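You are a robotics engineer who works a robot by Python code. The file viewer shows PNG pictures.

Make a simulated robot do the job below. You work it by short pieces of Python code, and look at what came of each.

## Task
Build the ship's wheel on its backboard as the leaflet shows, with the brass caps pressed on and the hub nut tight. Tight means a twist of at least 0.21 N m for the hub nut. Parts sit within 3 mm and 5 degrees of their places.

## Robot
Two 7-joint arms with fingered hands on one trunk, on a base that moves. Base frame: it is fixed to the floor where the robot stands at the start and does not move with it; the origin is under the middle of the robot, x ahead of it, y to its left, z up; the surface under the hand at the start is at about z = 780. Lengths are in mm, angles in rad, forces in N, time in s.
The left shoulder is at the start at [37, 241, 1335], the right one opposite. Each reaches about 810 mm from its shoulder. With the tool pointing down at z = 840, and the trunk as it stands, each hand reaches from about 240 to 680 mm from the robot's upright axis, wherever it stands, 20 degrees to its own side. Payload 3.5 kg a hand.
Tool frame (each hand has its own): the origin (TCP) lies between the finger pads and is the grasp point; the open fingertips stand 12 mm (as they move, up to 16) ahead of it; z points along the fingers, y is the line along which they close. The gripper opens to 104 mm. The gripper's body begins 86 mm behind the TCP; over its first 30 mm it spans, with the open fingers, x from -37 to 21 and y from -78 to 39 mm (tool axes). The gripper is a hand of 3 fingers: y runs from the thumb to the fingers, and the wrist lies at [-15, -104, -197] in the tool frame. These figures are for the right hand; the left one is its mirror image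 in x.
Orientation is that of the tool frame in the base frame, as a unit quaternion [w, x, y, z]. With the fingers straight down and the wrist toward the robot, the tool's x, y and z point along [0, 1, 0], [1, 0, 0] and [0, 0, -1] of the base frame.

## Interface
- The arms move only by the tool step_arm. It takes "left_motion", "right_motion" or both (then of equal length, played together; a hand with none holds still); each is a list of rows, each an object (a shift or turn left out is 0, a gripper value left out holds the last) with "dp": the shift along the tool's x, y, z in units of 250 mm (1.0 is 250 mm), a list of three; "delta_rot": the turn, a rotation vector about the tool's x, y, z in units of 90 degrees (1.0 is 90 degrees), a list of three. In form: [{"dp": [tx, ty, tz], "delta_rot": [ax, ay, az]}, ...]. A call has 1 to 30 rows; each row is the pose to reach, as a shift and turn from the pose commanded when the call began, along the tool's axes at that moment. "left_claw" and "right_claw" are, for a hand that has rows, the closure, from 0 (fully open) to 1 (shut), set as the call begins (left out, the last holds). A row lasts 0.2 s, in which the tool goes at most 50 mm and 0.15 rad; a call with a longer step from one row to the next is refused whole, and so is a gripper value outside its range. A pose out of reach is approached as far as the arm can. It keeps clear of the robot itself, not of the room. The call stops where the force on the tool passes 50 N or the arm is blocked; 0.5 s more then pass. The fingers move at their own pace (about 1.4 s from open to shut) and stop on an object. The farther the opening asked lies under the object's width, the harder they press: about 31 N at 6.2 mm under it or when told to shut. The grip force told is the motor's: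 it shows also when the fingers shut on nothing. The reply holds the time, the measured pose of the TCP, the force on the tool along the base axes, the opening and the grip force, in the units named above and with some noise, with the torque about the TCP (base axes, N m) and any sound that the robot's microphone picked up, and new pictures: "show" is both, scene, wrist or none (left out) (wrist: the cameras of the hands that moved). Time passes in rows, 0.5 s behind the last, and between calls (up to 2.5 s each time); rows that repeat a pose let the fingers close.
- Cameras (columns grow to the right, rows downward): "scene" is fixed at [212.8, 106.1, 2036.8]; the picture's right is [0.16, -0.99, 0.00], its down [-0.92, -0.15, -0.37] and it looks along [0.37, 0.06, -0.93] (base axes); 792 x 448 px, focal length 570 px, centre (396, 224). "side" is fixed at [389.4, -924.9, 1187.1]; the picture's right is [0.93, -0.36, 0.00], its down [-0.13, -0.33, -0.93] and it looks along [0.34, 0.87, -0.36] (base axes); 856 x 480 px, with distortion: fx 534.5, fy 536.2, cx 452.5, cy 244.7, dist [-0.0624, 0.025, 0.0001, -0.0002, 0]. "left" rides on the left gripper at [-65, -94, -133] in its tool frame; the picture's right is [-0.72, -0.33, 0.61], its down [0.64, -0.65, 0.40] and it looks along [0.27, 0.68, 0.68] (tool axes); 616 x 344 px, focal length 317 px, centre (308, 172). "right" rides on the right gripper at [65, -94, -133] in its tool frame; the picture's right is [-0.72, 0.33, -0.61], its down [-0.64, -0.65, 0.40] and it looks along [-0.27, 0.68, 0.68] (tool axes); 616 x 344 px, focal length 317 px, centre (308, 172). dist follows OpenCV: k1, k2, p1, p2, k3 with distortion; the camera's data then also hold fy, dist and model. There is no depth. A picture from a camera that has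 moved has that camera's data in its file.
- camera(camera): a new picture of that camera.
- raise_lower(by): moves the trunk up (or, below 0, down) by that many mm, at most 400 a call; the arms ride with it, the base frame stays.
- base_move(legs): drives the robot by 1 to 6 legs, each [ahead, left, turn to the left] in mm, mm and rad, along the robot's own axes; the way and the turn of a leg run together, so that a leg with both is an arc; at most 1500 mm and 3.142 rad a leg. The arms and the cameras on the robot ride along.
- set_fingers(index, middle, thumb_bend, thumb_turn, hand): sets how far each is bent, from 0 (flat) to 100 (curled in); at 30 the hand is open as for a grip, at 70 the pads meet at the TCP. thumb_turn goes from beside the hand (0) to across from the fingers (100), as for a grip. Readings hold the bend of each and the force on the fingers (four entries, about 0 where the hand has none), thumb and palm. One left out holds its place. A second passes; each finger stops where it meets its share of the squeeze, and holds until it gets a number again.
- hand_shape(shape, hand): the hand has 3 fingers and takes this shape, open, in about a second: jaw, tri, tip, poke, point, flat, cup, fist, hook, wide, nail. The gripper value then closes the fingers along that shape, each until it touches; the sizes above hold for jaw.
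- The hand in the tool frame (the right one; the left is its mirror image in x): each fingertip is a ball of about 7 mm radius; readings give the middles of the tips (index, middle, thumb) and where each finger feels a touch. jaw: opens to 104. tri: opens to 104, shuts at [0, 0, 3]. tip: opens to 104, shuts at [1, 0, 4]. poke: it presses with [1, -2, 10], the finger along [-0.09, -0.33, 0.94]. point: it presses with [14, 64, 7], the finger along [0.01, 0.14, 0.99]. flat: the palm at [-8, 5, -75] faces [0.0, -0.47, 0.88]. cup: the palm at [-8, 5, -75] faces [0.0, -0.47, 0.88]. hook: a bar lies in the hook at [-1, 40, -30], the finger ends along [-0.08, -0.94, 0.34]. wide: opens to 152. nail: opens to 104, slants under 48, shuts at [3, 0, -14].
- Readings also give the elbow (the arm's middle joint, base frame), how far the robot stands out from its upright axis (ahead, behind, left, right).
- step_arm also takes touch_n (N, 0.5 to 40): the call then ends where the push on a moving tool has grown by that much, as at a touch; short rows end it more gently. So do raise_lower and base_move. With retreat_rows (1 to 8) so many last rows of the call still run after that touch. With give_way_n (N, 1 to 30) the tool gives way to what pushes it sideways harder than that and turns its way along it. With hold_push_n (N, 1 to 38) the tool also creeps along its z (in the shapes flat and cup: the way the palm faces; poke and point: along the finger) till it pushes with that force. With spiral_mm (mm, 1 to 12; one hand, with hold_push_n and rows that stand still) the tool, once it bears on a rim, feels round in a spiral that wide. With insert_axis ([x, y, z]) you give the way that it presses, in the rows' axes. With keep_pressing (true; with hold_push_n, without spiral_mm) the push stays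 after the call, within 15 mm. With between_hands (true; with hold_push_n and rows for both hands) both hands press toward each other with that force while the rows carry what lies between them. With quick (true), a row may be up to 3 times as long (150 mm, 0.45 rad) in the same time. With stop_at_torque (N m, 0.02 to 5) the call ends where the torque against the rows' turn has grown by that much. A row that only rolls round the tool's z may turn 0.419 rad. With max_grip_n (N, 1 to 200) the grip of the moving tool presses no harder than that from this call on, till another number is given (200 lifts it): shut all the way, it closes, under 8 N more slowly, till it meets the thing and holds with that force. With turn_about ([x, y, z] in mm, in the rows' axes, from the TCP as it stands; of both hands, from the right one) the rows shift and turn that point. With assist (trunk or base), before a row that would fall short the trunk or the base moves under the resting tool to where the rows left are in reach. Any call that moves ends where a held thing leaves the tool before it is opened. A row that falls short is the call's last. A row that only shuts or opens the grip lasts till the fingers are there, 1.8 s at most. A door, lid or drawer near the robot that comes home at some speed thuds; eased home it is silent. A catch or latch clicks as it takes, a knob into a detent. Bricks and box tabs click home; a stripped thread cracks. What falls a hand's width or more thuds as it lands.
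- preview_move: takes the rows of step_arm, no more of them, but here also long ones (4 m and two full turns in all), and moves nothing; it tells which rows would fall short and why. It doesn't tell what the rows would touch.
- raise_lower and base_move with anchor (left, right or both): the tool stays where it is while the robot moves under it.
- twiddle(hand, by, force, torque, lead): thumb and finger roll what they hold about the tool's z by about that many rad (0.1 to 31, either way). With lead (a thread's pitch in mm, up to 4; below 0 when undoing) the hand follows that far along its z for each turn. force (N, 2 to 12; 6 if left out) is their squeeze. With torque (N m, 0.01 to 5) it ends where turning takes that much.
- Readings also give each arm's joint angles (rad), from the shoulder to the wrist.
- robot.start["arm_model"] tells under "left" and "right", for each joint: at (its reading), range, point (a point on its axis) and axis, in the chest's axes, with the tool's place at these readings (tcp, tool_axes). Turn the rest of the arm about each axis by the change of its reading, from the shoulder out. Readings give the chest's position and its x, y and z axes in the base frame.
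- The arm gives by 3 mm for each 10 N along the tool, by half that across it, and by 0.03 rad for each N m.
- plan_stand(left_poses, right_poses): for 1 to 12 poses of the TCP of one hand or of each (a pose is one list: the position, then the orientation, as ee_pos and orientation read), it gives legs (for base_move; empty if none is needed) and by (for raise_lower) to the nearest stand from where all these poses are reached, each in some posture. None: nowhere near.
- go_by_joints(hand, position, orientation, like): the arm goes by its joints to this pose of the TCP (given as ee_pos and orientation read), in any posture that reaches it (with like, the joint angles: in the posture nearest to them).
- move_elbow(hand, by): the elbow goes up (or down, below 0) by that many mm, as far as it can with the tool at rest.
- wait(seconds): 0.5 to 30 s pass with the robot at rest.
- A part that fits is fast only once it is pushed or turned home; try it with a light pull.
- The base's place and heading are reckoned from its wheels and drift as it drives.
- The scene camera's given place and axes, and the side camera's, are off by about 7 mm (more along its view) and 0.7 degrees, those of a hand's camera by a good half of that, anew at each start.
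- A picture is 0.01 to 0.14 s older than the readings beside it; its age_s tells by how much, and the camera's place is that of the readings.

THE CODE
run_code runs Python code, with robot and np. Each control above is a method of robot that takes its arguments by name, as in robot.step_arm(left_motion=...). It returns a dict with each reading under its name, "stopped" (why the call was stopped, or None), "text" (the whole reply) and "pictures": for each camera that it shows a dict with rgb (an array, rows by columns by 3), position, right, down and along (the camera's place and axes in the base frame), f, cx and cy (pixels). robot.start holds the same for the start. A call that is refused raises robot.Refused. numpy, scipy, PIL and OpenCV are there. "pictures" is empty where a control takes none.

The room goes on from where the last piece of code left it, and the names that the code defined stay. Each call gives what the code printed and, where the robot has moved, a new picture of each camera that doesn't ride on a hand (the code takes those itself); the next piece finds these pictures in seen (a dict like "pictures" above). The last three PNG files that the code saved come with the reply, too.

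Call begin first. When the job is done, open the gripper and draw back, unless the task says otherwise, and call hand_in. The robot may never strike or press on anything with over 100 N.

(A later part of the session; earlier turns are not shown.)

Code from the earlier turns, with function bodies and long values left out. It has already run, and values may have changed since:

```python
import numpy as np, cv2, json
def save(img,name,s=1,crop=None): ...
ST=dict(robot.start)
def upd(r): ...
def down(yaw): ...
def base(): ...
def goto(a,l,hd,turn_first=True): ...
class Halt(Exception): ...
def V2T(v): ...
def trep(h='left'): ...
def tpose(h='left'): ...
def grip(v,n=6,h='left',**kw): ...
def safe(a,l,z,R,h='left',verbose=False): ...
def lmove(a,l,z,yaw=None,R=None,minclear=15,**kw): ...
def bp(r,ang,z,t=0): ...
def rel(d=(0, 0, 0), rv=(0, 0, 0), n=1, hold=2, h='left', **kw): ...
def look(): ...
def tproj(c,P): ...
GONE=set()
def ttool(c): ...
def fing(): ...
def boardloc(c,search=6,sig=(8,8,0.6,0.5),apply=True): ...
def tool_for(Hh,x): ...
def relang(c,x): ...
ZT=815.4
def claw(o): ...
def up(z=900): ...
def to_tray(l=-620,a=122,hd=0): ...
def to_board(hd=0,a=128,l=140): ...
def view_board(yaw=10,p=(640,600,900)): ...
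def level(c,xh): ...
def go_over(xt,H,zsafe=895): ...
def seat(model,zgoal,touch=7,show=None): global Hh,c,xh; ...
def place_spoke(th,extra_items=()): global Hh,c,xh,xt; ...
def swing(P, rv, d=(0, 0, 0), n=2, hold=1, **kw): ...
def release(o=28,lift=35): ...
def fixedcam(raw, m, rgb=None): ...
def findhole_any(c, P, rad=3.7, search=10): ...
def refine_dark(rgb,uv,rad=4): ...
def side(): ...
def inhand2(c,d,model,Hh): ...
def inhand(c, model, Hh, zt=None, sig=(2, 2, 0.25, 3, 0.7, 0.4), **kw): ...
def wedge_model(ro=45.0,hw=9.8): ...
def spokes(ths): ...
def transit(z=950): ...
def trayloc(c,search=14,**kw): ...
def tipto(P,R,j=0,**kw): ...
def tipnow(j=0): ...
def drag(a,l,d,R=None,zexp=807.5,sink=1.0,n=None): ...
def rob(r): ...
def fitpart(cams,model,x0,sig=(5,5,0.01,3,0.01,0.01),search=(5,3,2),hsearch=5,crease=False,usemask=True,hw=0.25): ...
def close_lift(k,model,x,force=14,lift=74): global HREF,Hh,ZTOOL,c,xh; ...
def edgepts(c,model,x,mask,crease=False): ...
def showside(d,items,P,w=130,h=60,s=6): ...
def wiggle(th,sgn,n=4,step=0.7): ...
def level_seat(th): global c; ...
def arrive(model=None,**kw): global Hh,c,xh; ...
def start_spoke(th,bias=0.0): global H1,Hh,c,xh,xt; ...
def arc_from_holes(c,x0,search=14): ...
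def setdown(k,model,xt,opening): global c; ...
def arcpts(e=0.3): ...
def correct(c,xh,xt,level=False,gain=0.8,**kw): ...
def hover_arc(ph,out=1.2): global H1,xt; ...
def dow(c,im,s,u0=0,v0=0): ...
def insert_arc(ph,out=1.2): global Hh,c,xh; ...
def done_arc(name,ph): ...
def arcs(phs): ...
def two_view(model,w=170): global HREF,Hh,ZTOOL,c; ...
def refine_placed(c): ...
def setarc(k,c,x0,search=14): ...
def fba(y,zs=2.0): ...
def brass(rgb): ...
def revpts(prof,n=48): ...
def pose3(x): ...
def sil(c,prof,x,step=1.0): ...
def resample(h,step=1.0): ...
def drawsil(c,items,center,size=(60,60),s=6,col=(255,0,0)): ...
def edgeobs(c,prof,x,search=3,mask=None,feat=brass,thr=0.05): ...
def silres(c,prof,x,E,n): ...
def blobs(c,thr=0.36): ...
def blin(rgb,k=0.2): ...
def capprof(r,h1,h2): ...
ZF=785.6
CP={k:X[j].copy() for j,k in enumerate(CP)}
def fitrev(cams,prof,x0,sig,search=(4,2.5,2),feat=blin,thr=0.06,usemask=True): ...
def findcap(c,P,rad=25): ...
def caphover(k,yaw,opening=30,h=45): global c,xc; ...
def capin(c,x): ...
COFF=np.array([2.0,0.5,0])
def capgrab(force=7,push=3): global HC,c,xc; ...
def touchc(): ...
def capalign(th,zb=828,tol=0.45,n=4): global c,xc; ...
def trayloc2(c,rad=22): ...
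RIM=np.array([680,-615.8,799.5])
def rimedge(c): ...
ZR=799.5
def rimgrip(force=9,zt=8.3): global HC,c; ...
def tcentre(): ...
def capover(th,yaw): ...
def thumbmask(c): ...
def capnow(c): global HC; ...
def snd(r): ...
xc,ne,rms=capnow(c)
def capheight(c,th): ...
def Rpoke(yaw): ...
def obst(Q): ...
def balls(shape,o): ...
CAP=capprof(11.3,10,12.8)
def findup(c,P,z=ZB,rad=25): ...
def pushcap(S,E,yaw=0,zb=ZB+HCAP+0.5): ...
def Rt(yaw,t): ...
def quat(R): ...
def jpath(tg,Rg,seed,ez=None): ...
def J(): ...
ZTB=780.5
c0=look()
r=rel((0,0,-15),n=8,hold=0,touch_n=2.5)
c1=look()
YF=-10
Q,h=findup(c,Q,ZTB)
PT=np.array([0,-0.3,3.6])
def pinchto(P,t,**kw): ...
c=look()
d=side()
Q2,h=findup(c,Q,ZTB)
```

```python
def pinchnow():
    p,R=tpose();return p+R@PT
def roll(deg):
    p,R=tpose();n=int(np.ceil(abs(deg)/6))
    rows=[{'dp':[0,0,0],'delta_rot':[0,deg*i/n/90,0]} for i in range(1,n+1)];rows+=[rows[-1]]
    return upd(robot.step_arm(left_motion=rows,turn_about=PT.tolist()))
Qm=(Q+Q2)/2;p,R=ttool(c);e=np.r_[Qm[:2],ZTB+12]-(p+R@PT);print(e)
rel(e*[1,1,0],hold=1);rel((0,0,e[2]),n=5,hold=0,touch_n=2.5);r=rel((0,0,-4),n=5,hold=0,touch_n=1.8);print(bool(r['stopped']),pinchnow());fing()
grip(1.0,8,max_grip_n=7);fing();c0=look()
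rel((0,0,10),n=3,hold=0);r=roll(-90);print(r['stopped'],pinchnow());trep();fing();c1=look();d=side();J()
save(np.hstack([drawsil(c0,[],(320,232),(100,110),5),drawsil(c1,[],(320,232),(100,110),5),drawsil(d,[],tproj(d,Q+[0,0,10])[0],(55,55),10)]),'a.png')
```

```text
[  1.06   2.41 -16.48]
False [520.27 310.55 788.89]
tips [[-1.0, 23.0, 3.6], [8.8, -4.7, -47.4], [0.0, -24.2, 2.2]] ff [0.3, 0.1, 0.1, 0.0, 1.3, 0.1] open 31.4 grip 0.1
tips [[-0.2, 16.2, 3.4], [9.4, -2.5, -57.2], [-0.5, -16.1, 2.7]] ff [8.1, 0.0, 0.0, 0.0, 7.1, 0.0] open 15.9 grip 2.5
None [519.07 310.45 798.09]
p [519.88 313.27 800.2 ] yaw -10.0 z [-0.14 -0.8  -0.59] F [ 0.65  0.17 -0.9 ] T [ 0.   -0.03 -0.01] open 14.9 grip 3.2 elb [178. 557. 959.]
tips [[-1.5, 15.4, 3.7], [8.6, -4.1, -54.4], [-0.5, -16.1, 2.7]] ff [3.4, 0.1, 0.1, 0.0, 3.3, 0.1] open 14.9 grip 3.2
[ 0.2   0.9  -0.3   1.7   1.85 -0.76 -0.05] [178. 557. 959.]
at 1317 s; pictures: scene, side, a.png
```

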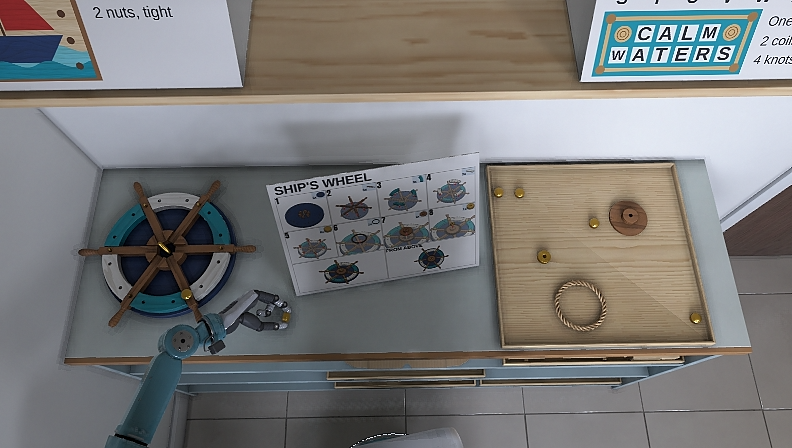

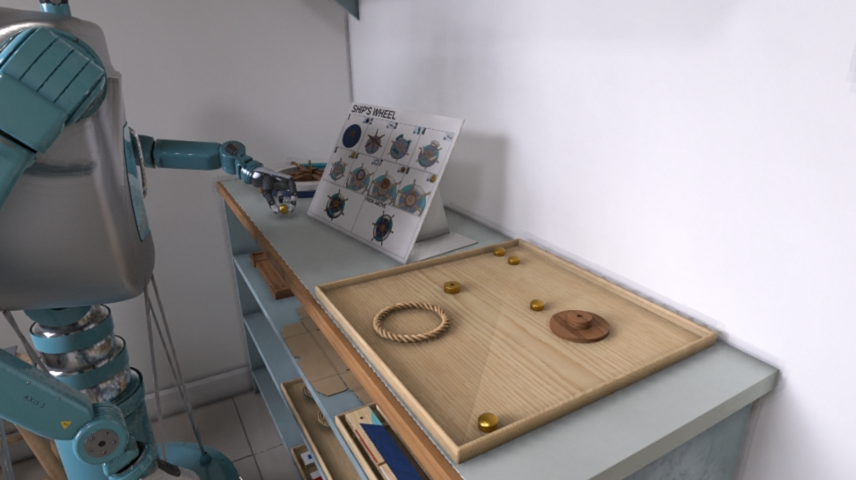

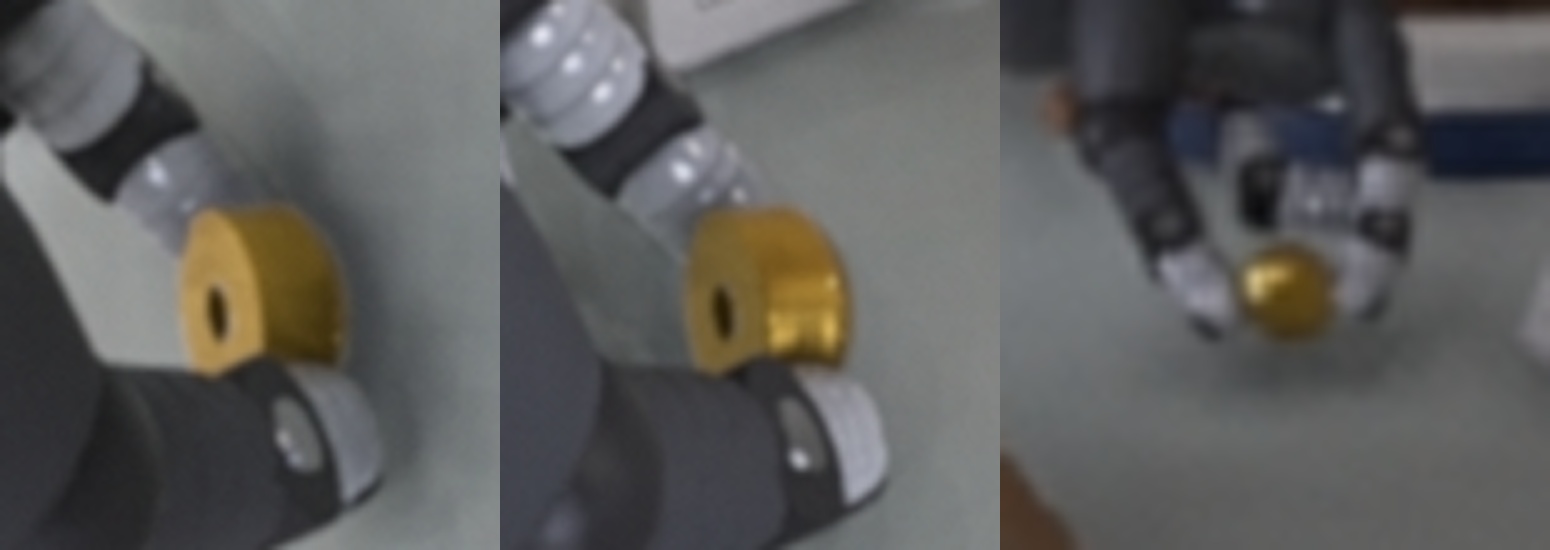

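```python
r=rel((0,0,-8),n=8,hold=0,touch_n=1.8);print(bool(r['stopped']),pinchnow());trep();fing()
grip(claw(28),5);fing();c0=look();d0=side()
r=roll(90);print(r['stopped'],pinchnow());trep();fing();c1=look();d=side()
save(np.hstack([drawsil(c0,[],(320,232),(100,110),5),drawsil(c1,[],(320,232),(100,110),5),drawsil(d0,[],tproj(d,Q+[0,0,10])[0],(55,55),10)]),'a.png')
```

```text
False [518.54 311.38 789.69]
p [519.35 314.19 791.8 ] yaw -10.2 z [-0.15 -0.8  -0.59] F [ 0.67 -0.24  0.  ] T [-0.01  0.02  0.01] open 14.9 grip 3.3 elb [178. 554. 955.]
tips [[-1.5, 15.4, 3.7], [8.6, -4.1, -54.4], [-0.5, -16.1, 2.7]] ff [3.5, 0.0, 0.0, 0.0, 3.4, 0.1] open 14.9 grip 3.3
tips [[-1.9, 21.9, 4.0], [9.2, -4.2, -47.0], [1.3, -22.2, 3.4]] ff [0.0, 0.0, 0.0, 0.1, 0.0, 0.0] open 25.7 grip 0.0
None [518.77 310.67 792.61]
p [518.69 308.51 795.5 ] yaw -10.2 z [ 0.1   0.59 -0.8 ] F [-0.22 -0.06 -0.7 ] T [0.01 0.01 0.03] open 26.2 grip 0.1 elb [274. 473. 918.]
tips [[-1.9, 21.9, 4.0], [9.2, -4.2, -47.0], [0.0, -21.5, 3.1]] ff [0.0, 0.0, 0.0, 0.0, 0.1, 0.0] open 26.2 grip 0.1
at 1325 s; pictures: scene, side, a.png
```

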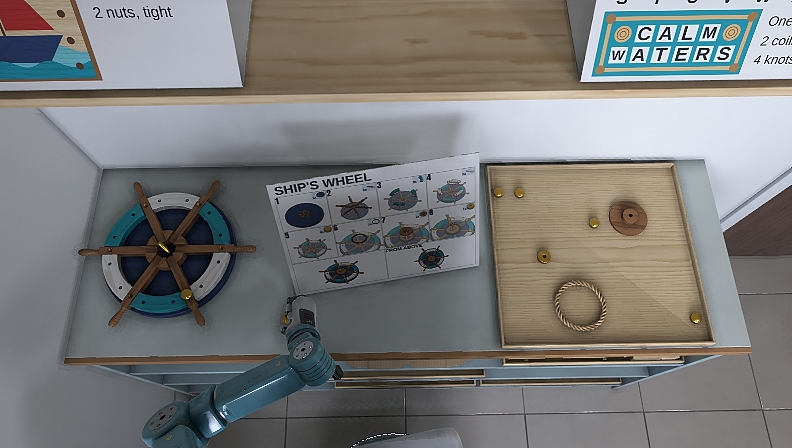

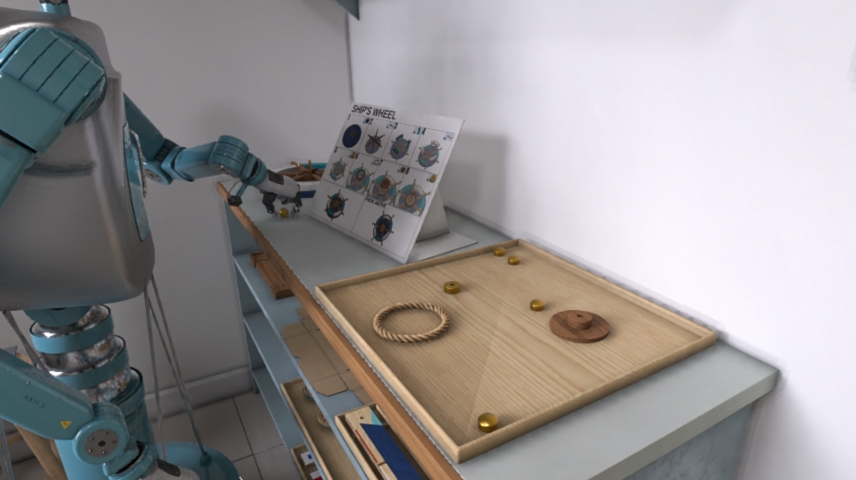

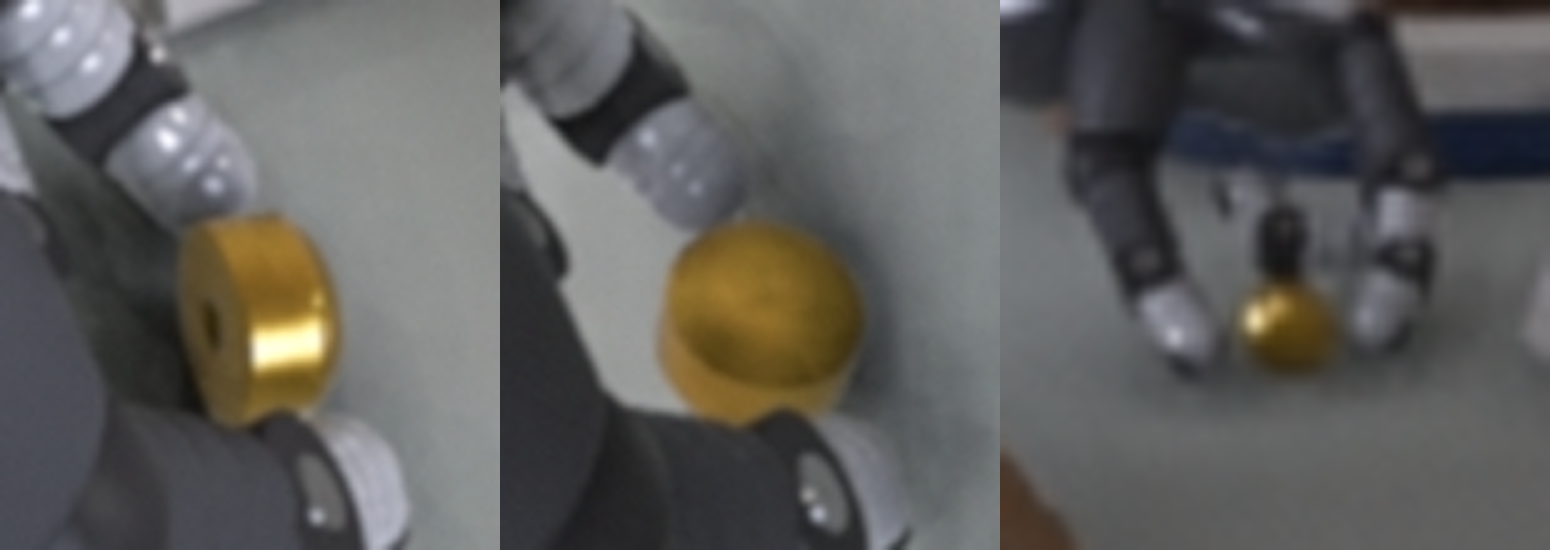

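```python
c1['m2']=thumbmask(c1);p,R=ttool(c1);Pn=p+R@PT
x,ne,rms=fitrev(c1,CAP,[Pn[0],Pn[1]+4.5,ZTB+11.5,88.6,-15.6],(3,3,0.3,3,3),search=(6,4,2));o,Rc=pose3(x);print(x,ne,rms,Rc[:,2])
tgt=o+Rc[:,2]*5.8;e=tgt-Pn;print(e);im=drawsil(c1,[(CAP,x)],(320,232),(100,110),5)
if np.linalg.norm(e)>5: raise Halt('check')
if np.linalg.norm(e)>0.8: rel(e,hold=2)
grip(1.0,8,max_grip_n=7);fing();c0=look()
rel((0,0,8),n=3,hold=0);r=roll(-90);print(r['stopped'],pinchnow());trep();fing();c1=look();d=side()
save(np.hstack([im,drawsil(c1,[],(320,232),(100,110),5),drawsil(d,[],tproj(d,Q+[0,0,10])[0],(55,55),10)]),'a.png')
```

```text
[524.92 320.91 788.24  86.4  -17.11] 93 0.32133747626258097 [-0.19 -0.98  0.03]
[ 4.64  5.17 -4.33]
Traceback (most recent call last):
  File "code165", line 4, in <module>
    if np.linalg.norm(e)>5: raise Halt('check')
                            ^^^^^^^^^^^^^^^^^^^
Halt: check
at 1325 s; pictures: none, as the robot has not moved
```

```python
x,ne,rms=fitrev(c1,CAP,[Pn[0],Pn[1]+4.5,ZTB+11.3,88.6,-15.6],(3,3,0.005,0.5,3),search=(6,4,2));o,Rc=pose3(x);print(x,ne,rms,Rc[:,2])
tgt=o+Rc[:,2]*5.8;e=tgt-Pn;print(e);im=drawsil(c1,[(CAP,x)],(320,232),(100,110),5);save(im,'a.png')
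```

```text
[519.18 315.88 791.8   88.68 -15.47] 91 0.7077940989599213 [-0.17 -0.99 -0.  ]
[-0.98  0.11 -0.96]
at 1325 s; pictures: a.png
```

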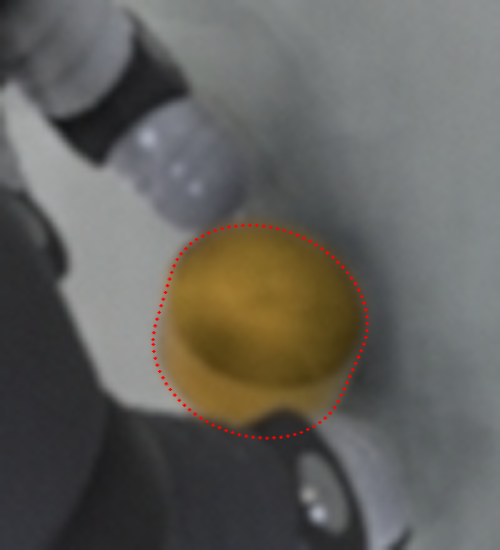

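```python
CAP=capprof(11,9.4,12);HCAP=12
rel((0,-0.3,-0.9),hold=1)
grip(1.0,8,max_grip_n=7);fing();c0=look()
rel((0,0,8),n=3,hold=0);r=roll(-90);print(r['stopped'],pinchnow());trep();fing();c1=look();d=side()
save(np.hstack([drawsil(c0,[],(320,232),(100,110),5),drawsil(c1,[],(320,232),(100,110),5),drawsil(d,[],tproj(d,Q+[0,0,10])[0],(55,55),10)]),'a.png')
```

```text
tips [[0.4, 15.8, 3.9], [7.5, -1.8, -59.2], [-0.2, -15.3, 2.9]] ff [7.1, 0.1, 0.1, 0.0, 7.1, 0.0] open 14.2 grip 7.2
None [519.26 311.83 798.89]
p [520.06 314.66 801.  ] yaw -10.0 z [-0.14 -0.8  -0.59] F [-0.16 -0.27  0.1 ] T [ 0.01  0.01 -0.02] open 13.7 grip 6.8 elb [179. 558. 962.]
tips [[0.4, 15.8, 3.9], [7.5, -1.8, -59.2], [0.3, -16.7, 3.3]] ff [6.4, 0.1, 0.0, 0.1, 6.5, 0.0] open 13.7 grip 6.8
at 1332 s; pictures: scene, side, a.png
```

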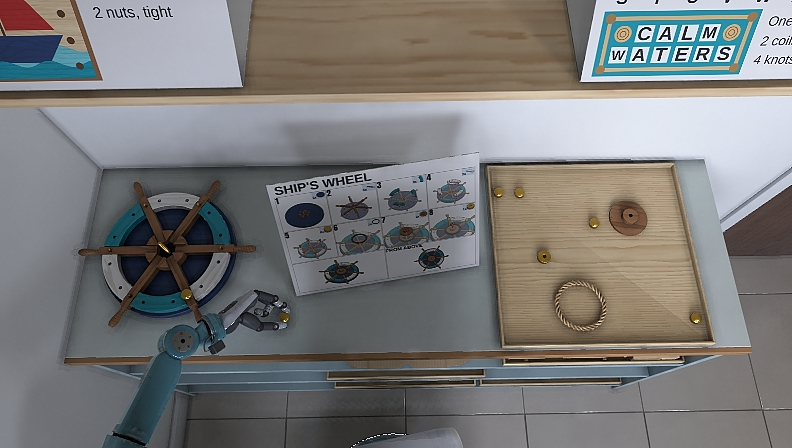

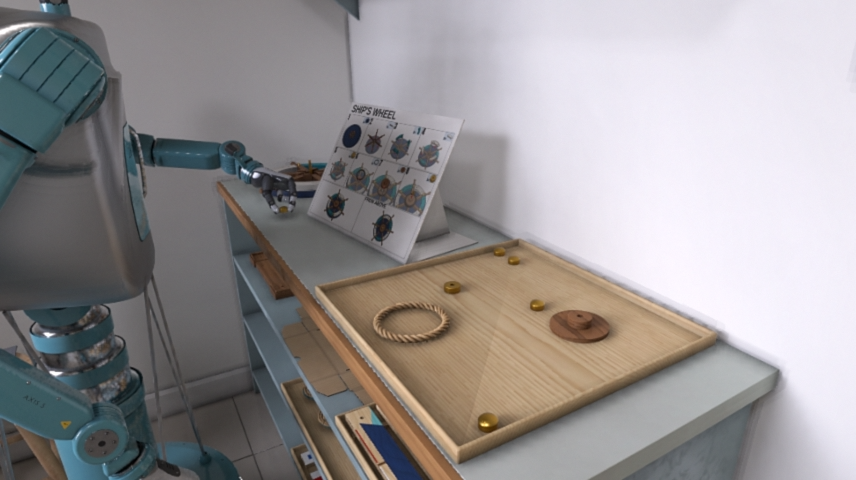

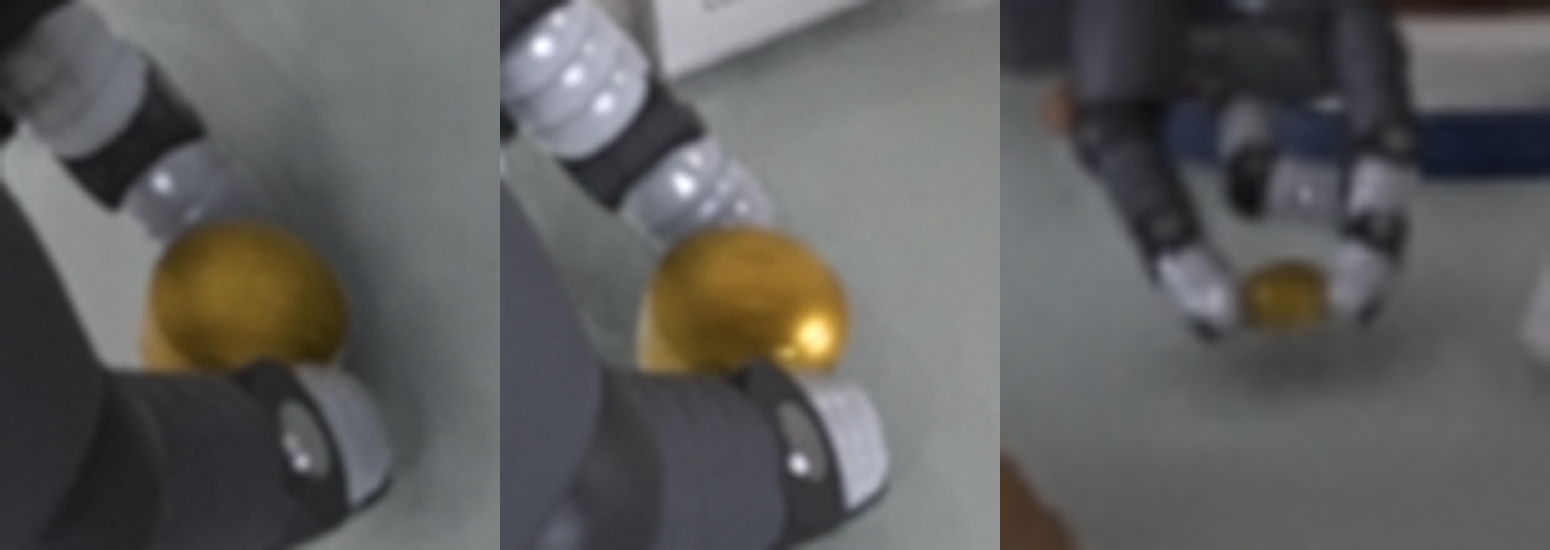

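```python
r=rel((0,0,-11),n=9,hold=0,touch_n=1.8);print(bool(r['stopped']),pinchnow());fing()
grip(claw(32),5);rel((0,0,45),n=4,hold=0);pinchto(np.r_[Q[:2],ZTB+80],0)
upd(robot.hand_shape(shape='jaw',hand='left'));grip(claw(30),5)
lmove(500,380,880,-30);goto(115,135,0);lmove(570,570,890,0,hold=2);c=look();boardloc(c,14);c=look();boardloc(c,4);J()
lmove(525,335,850,-40,hold=2);c=look();ZF0=ZF;ZF=ZTB+0.2
x,ne,rms=findcap(c,Q);print(x,ne,rms);CP['C1']=x[:2].copy()
save(drawsil(c,[(CAP,x)],tproj(c,x[:3])[0],(100,100),5),'a.png')
for yaw in (-40,-20,0,20):print(yaw,safe(674,463,830,down(yaw)))
```

```text
True [519.9  310.49 789.38]
tips [[0.4, 15.8, 3.9], [7.5, -1.8, -59.2], [0.3, -16.7, 3.3]] ff [6.5, 0.1, 0.0, 0.1, 7.3, 0.0] open 13.6 grip 7.1
base [117.67 133.78  -0.25] None 
boardloc ['T10', 'T11', 'T30', 'T31', 'W30', 'W31', 'W21'] y [-0.04 -0.13  0.54  0.52] res [0.2 0.  1.  0.2 0.  0.3 0.4]
boardloc ['T10', 'T11', 'T30', 'T31', 'W30', 'W31', 'W21'] y [-0.02  0.    0.53  0.01] res [0.3 0.  1.  0.1 0.  0.3 0.4]
[ 0.41  1.7  -0.55  2.07  1.1  -0.69  0.71] [ 213.  680. 1176.]
[516.53 314.07 780.7   -0.     0.  ] 104 0.4850419090479852
-40 (True, 'table', 98, array([ 0.86,  0.96, -0.69,  1.55,  1.34, -1.04, -0.39]))
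-20 (True, 'table', 98, array([ 0.76,  0.96, -0.62,  1.71,  1.  , -1.05,  0.14]))
0 (True, 'table', 98, array([ 0.72,  0.9 , -0.59,  1.81,  0.68, -1.2 ,  0.6 ]))
20 (True, 'leaf', 60, array([ 0.72,  0.8 , -0.59,  1.84,  0.44, -1.44,  0.94]))
at 1349 s; pictures: scene, side, a.png
```

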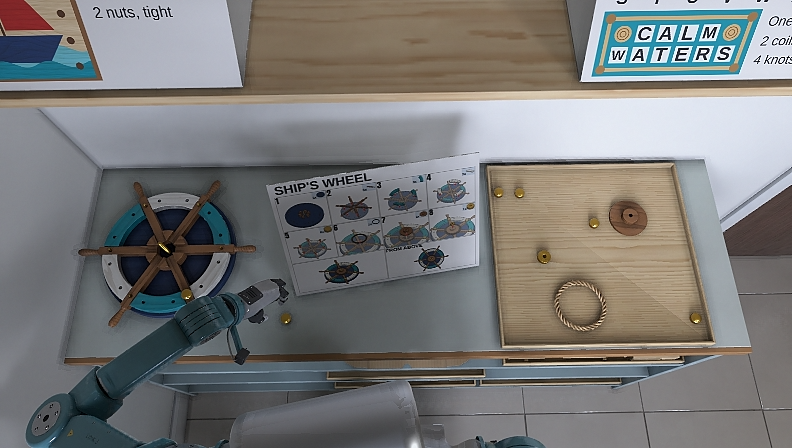

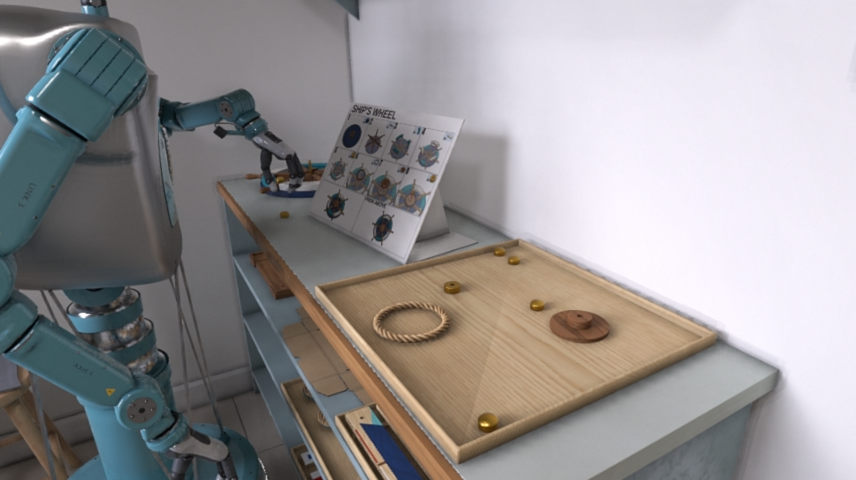

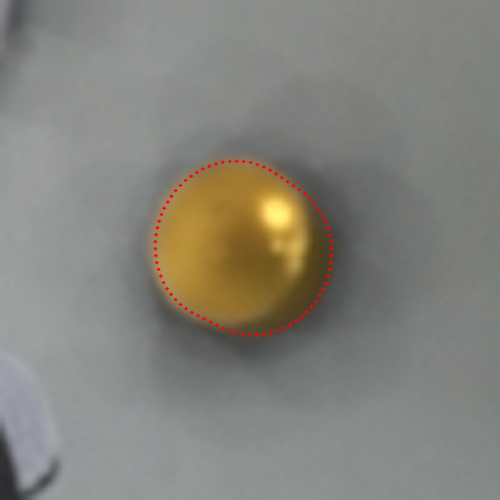

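```python
def capgrab(force=7,push=3):
    global c,xc,HC
    for it in range(3):
        c['m2']=thumbmask(c);xc,ne,rms=fitrev(c,CAP,xc[:3],(4,4,0.002,0.01,0.01));h=capin(c,xc);print('in tool',h,ne,round(rms,2))
        p,R=ttool(c);e=R@((h-COFF)*[1,1,0])
        if np.linalg.norm(e)<0.9 or it==2: break
        rel(e*[0.85,0.85,0],hold=2);c=look()
    dz=p[2]-(ZF+14.5);r=rel((0,0,-dz),n=4,hold=0,touch_n=3)
    if r['stopped']: trep();fing();raise Halt('early touch')
    r=rel((0,0,0),n=1,hold=5,hold_push_n=push);fing();c0=look()
    grip(1.0,7,max_grip_n=force,hold_push_n=push);fing();c1=look();c1['m2']=thumbmask(c1);x1,ne,rms=fitrev(c1,CAP,xc,(4,4,0.002,0.01,0.01));HC=capin(c1,x1);print('held',HC,ne,round(rms,2))
    r=rel((0,0,6),n=2,hold=0);c=look();x2,ne,rms=capnow(c);print('lifted',HC,x2[3:],ne,round(rms,2),r['stopped']);fing()
    return np.hstack([drawsil(k,[(CAP,x)],(320,232),(80,90),4) for k,x in ((c0,xc),(c1,x1),(c,x2))])
COFF=np.array([2.0,0.3,0])
def capinsert(th):
    global c,xc
    r=rel((0,0,-(xc[2]-822.5)),n=5,hold=0,touch_n=3);z1=tpose()[0][2]-HC[2]
    r=rel((0,0,0),n=1,hold=4,hold_push_n=4);c=look();boardloc(c,4);xc,ne,rms=capnow(c);print('after touch %.1f'%z1,'cap-pin',xc[:3]-bp(125,th,ZT),xc[3:],V2T(r['left_wrist_force']),snd(r))
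    return xc[2]-ZT
def caprelease(th):
    global c
    rel((0,0,1.2),hold=0);r=grip(claw(30),5);print(snd(r));rel((0,0,35),n=4,hold=2);c=look();boardloc(c,4)
    return drawsil(c,[(CAP,bp(125,th,ZT))],(335,236),(80,90),4)
caphover('C1',-40,opening=30);im=capgrab()
rel((0,0,44),n=2,hold=0);R=down(-30);p=bp(125,-90,832)-R@HC;lmove(*p,R=R,hold=1);capalign(-90,829,tol=0.6,n=2)
h=capinsert(-90);save(np.hstack([im,drawsil(c,[(CAP,xc)],(320,232),(80,90),4)]),'a.png');ZF=ZF0
```

```text
cap C1 [516.94 313.47] d [ 0.42 -0.6 ] 78 0.43
in tool [ 1.44 -0.   31.47] 79 0.32
tips [[-5.5, 22.3, 3.3], [10.4, 21.6, 3.6], [0.1, -21.9, 3.1]] ff [0.0, 0.0, 0.0, 0.0, 3.9, 0.0] open 29.5 grip 0.0
tips [[-7.0, 15.0, 4.7], [11.1, 15.9, 4.9], [0.1, -16.2, 2.4]] ff [4.0, 1.8, 0.0, 0.1, 9.0, 0.1] open 17.4 grip 6.8
held [ 1.69 -0.13 11.71] 65 0.27
lifted [ 1.57 -0.67 11.7 ] [ 0.37 -0.54] 64 0.22 None
tips [[-5.5, 14.3, 4.3], [11.0, 15.0, 3.0], [-0.5, -16.2, 3.2]] ff [3.1, 1.5, 0.1, 0.1, 4.2, 0.0] open 17.3 grip 5.1
boardloc ['W30', 'W21'] y [ 0.27  0.27  0.   -0.11] res [0. 0.]
err [-0.19  0.13 -3.27] HC [ 1.88 -0.83 11.7 ] 69 0.28
boardloc ['W30', 'W21'] y [-0.27 -0.34  0.38 -0.09] res [0.  0.2]
after touch 824.3 cap-pin [ 2.05 -0.14  7.41] [ 2.95 -1.52] [-1.05 -0.59  4.  ] []
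at 1364 s; pictures: scene, side, a.png
```

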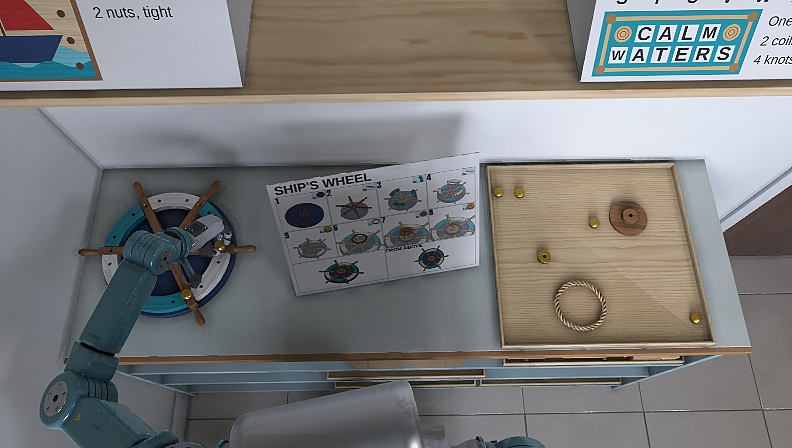

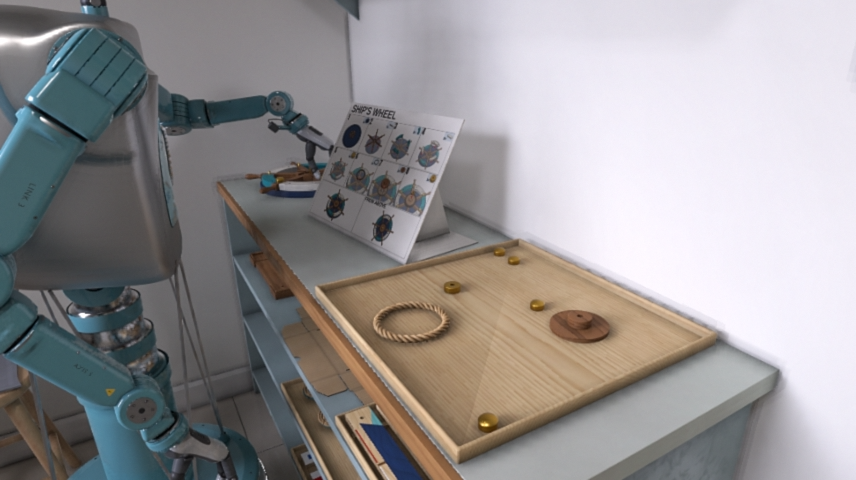

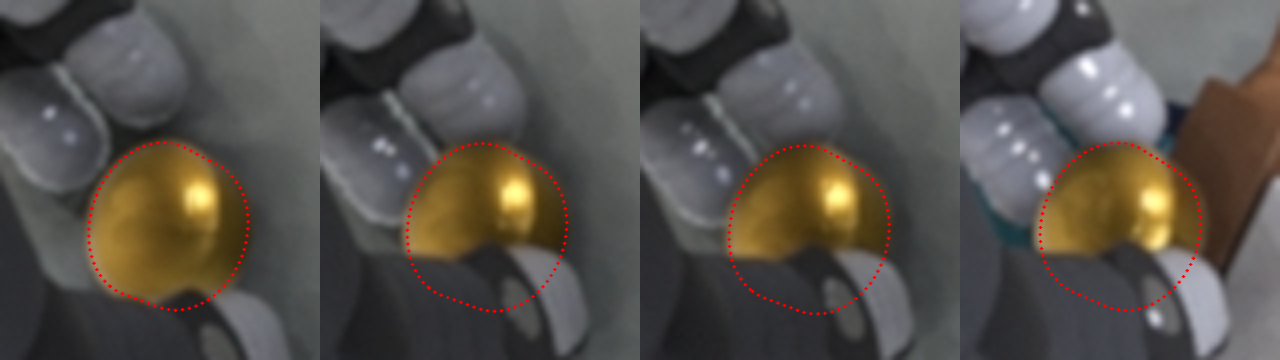

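```python
rel((-1.7,0,3.5),hold=2);capalign(-90,826.5,tol=0.5,n=3)
h=capinsert(-90);save(drawsil(c,[(CAP,xc)],(330,232),(120,110),5),'a.png')
```

```text
boardloc ['W30', 'W21'] y [-0.09  0.2  -0.04  0.07] res [0. 0.]
err [-0.07 -0.09  2.18] HC [ 3.29  0.24 11.71] 61 0.38
boardloc ['W30', 'W21'] y [-0.6  -1.11 -0.09 -0.05] res [0. 0.]
after touch 824.6 cap-pin [0.52 0.94 0.72] [ 3.8 -5.5] [-0.83 -0.54  1.8 ] []
at 1367 s; pictures: scene, side, a.png
```

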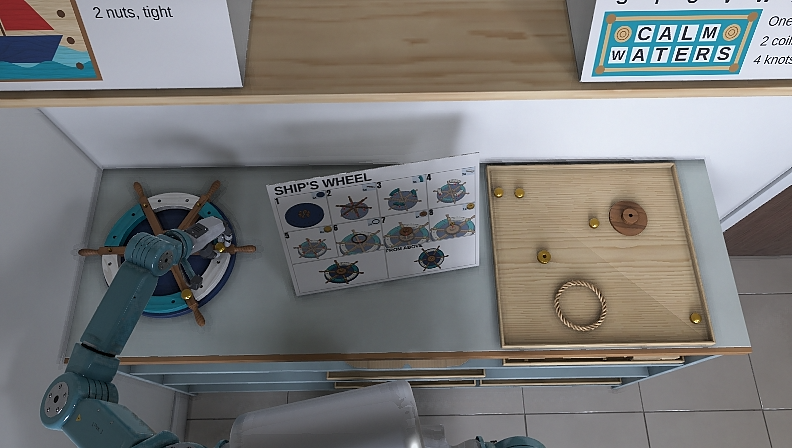

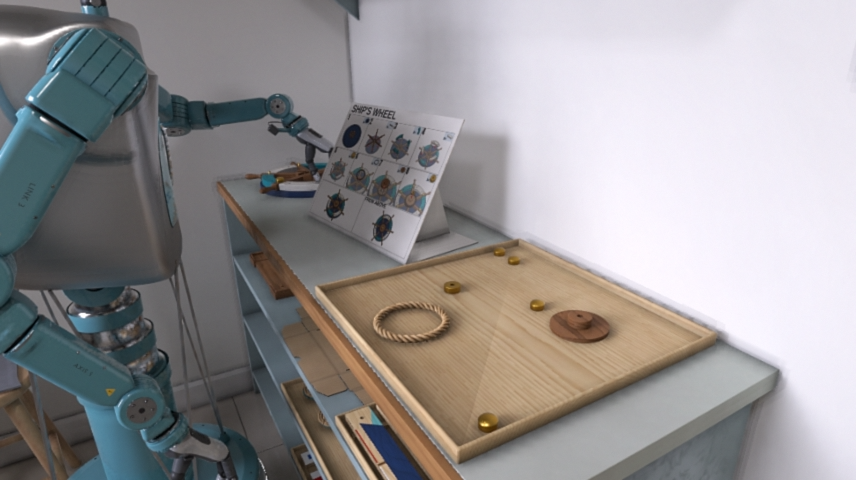

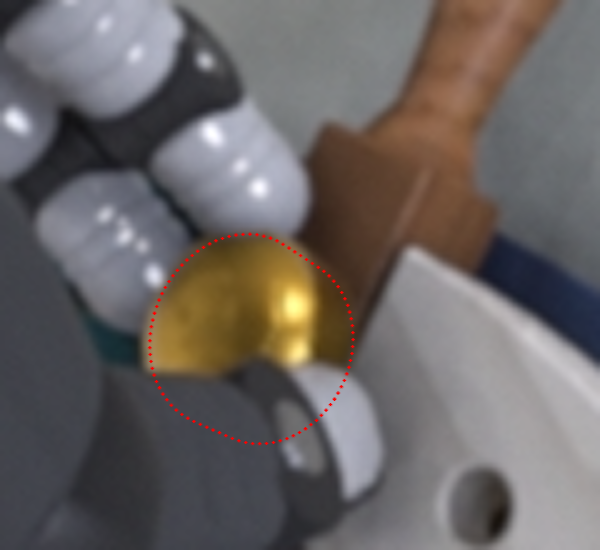

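```python
SNAP={-150:True}
def cappress(th,yaw,Fs=(14,20,26),shape=True):
    global c
    if shape: up(870);upd(robot.hand_shape(shape='poke',hand='left'))
    R=Rpoke(yaw);P=bp(125,th,ZT+19);T=np.array([-2.2,0.2,3.3])
    lmove(*(P+[0,0,30]-R@T),R=R);lmove(*(P+[0,0,8]-R@T),R=R,hold=2);c=look();boardloc(c,4);p,R1=ttool(c);t=p+R1@T
    rel((P-t)*[1,1,0],hold=1);r=rel((0,0,-12),n=6,hold=0,touch_n=3);print('touch',bool(r['stopped']),tipnow()-P,[s for s in snd(r) if 'heard' in s]);heard=False
    for F in Fs:
        r=rel((0,0,0),n=1,hold=6,hold_push_n=F);s=snd(r);print(F,tipnow()-P,V2T(r['left_wrist_force']),s)
        if heard: break
        heard=any('snap' in x for x in s)
    SNAP[th]=heard
    rel((0,0,12),n=3,hold=2);c=look();boardloc(c,4);im=drawsil(c,[(CAP,bp(125,th,ZT))],(335,236),(80,90),4);rel((0,0,35),n=2,hold=0);J();return im
im=caprelease(-90);im2=cappress(-90,-30);save(np.hstack([im,im2]),'a.png',2);print(SNAP);GONE.add('C1')
```

```text
[]
boardloc ['T11', 'W30'] y [1.09 1.02 0.05 0.12] res [0.1 0. ]
boardloc ['W30', 'W21'] y [ 0.34 -0.38  0.36 -0.25] res [0.  0.2]
touch True [2.9  0.13 0.39] []
14 [ 2.18 -0.93 -0.02] [ 0.86 -1.72 13.7 ] ['heard: snap']
20 [ 2.41 -0.57 -0.04] [-1.31 -1.87 21.1 ] []
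boardloc ['W30', 'W21'] y [-1.31  1.12  0.12  0.08] res [0.  0.1]
[ 0.53  1.07 -0.41  1.72  1.47 -0.69 -0.33] [ 277.  637. 1016.]
{-150: True, -90: True}
at 1382 s; pictures: scene, side, a.png
```

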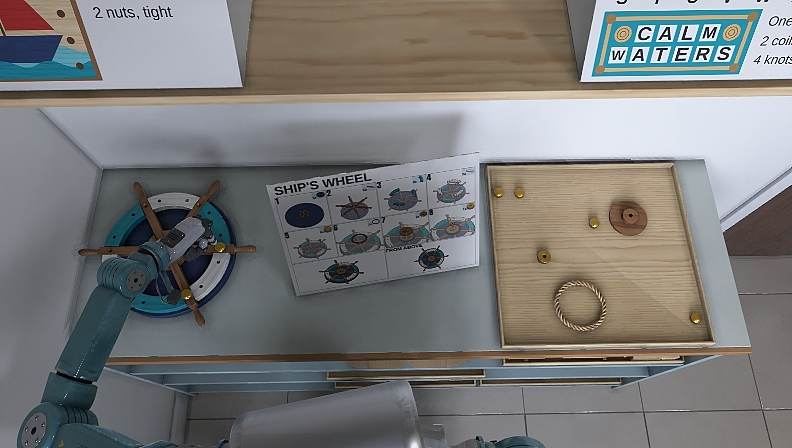

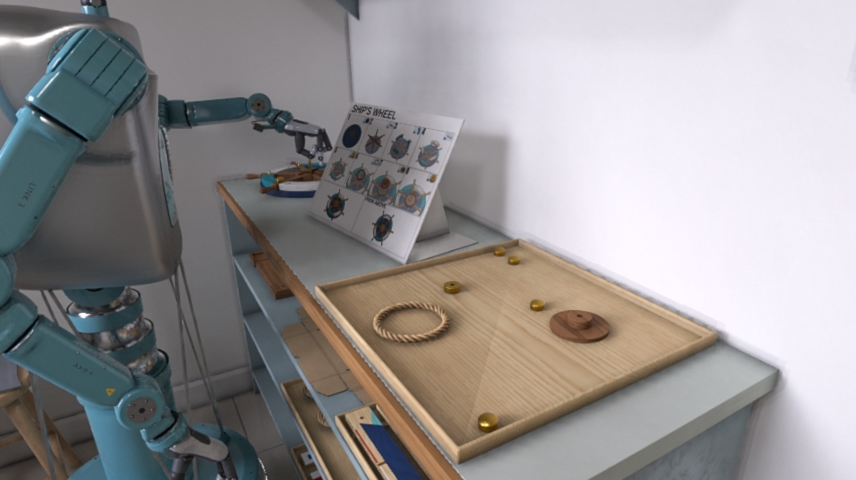

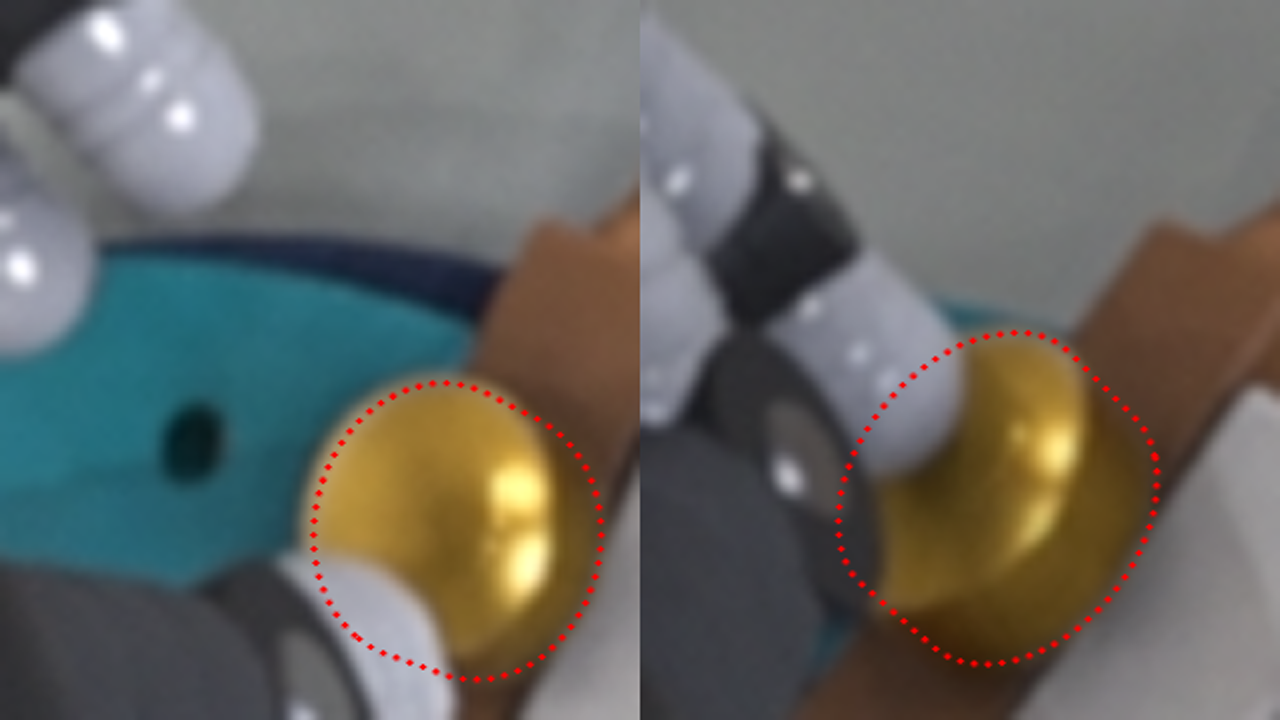

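```python
del CP['C1']
def go_tray():
    global c
    up(900);upd(robot.hand_shape(shape='jaw',hand='left'));to_tray();lmove(640,-300,930,10,hold=2,claw=claw(30));c=look();trayloc2(c);J()
def to_rim():
    global c,xc
    rel((0,0,22),n=2,hold=0)
    R=down(-90);p=RIM+[0,0,6]-R@HC;lmove(*p,R=R,hold=2)
    c=look();xc,ne,rms=capnow(c);e=rimedge(c)+2.9;print('rim centre',round(e,1),'cap',xc[:3],HC);RIM[1]=e
    rel((0,e-xc[1],-2),hold=1);c=look();xc,ne,rms=capnow(c);e=rimedge(c)+2.9;print('off',e-xc[1])
    if abs(e-xc[1])>0.8: rel((0,e-xc[1],0),hold=1)
    r=rel((0,0,-7),n=6,hold=0,touch_n=2.5);print(bool(r['stopped']),tpose()[0])
    r=rel((0,0,0),n=1,hold=2,hold_push_n=2.5);c=look();xc,ne,rms=capnow(c);e=rimedge(c)+2.9;print('off',e-xc[1],xc);RIM[1]=e
    if abs(e-xc[1])>2.2: raise Halt('off the rim centre')
    grip(claw(28),5);c0=look();return drawsil(c0,[(CAP,xc)],(320,232),(80,90),4)
def rimgrip(force=9,zt=8.3):
    global c,HC,xc
    x=np.r_[xc[:2],ZR]
    for k in range(4):
        c=look();c['m2']=thumbmask(c);x,ne,rms=fitrev([c],CAP,x[:3],(3,3,0.002,0.01,0.01));h=capin(c,x);print('on rim',h,ne,round(rms,2));p,R=ttool(c);e=R@(h-[2.2,0.2,zt])
        if (np.abs(e)<0.9).all() or k==3: break
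        rel(e*0.75,hold=2)
    grip(1.0,8,max_grip_n=force);fing();c=look();c['m2']=thumbmask(c);x,ne,rms=fitrev([c],CAP,x[:3],(3,3,0.002,0.01,0.01));HC=capin(c,x);print('held',HC,ne,round(rms,2),ST['left_touch'])
    rel((0,0,14),n=3,hold=1);c=look();xc,ne,rms=capnow(c);print(HC,xc[3:]);return drawsil(c,[(CAP,xc)],(320,232),(80,90),4)
go_tray();caphover('C3',-40,opening=30);im=capgrab();GONE.add('C3');im1=to_rim();im2=rimgrip();save(np.hstack([im,im1,im2]),'a.png')
```

```text
base [ 117.43 -621.24   -0.32] None 
trayloc ['nut', 'hub', 'C3'] shift [-5.22 -1.09] dth 0.38 res 0.35
[ 0.86  0.97 -0.54  2.07  0.74 -1.57  0.85] [ 337. -139. 1028.]
cap C3 [ 731.1  -400.48] d [-1.42  1.83] 84 0.41
in tool [ 1.61 -0.46 31.64] 85 0.4
tips [[-5.7, 22.3, 4.7], [10.9, 21.6, 4.2], [0.2, -23.3, 3.6]] ff [0.4, 0.1, 0.0, 0.0, 3.3, 0.0] open 30.0 grip 0.1
tips [[-6.5, 13.9, 4.5], [11.0, 14.4, 3.8], [-0.2, -17.0, 2.7]] ff [5.4, 3.1, 0.0, 0.0, 9.6, 0.0] open 14.1 grip 7.0
held [ 2.16 -1.21 12.95] 70 0.33
lifted [ 2.58 -1.01 12.95] [ 2.31 -2.9 ] 69 0.29 None
tips [[-6.5, 13.9, 4.5], [11.0, 14.4, 3.8], [-0.2, -17.0, 2.7]] ff [5.0, 3.2, 0.1, 0.0, 7.6, 0.1] open 14.2 grip 7.2
rim centre -614.3 cap [ 679.33 -617.87  806.83] [ 2.81 -1.33 12.95]
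off 0.32364239431672104
True [ 674.12 -615.22  812.7 ]
off -1.1529249733171127 [ 679.79 -613.23  799.86    0.     -0.29]
on rim [ 2.02 -1.64 11.08] 85 0.28
on rim [2.38 0.16 9.71] 90 0.27
on rim [2.37 0.39 8.68] 94 0.28
tips [[-5.8, 14.7, 3.3], [11.0, 15.1, 3.5], [0.2, -14.5, 3.0]] ff [5.7, 3.5, 0.0, 0.0, 8.6, 0.1] open 15.0 grip 9.4
held [3.05 1.86 8.59] 71 0.29 [[-2.3, 11.8, 4.3], [8.2, 11.1, 2.7], [0.2, -9.3, 3.7]]
[3.23 1.68 8.59] [ 0.08 -0.02]
at 1414 s; pictures: scene, side, a.png
```

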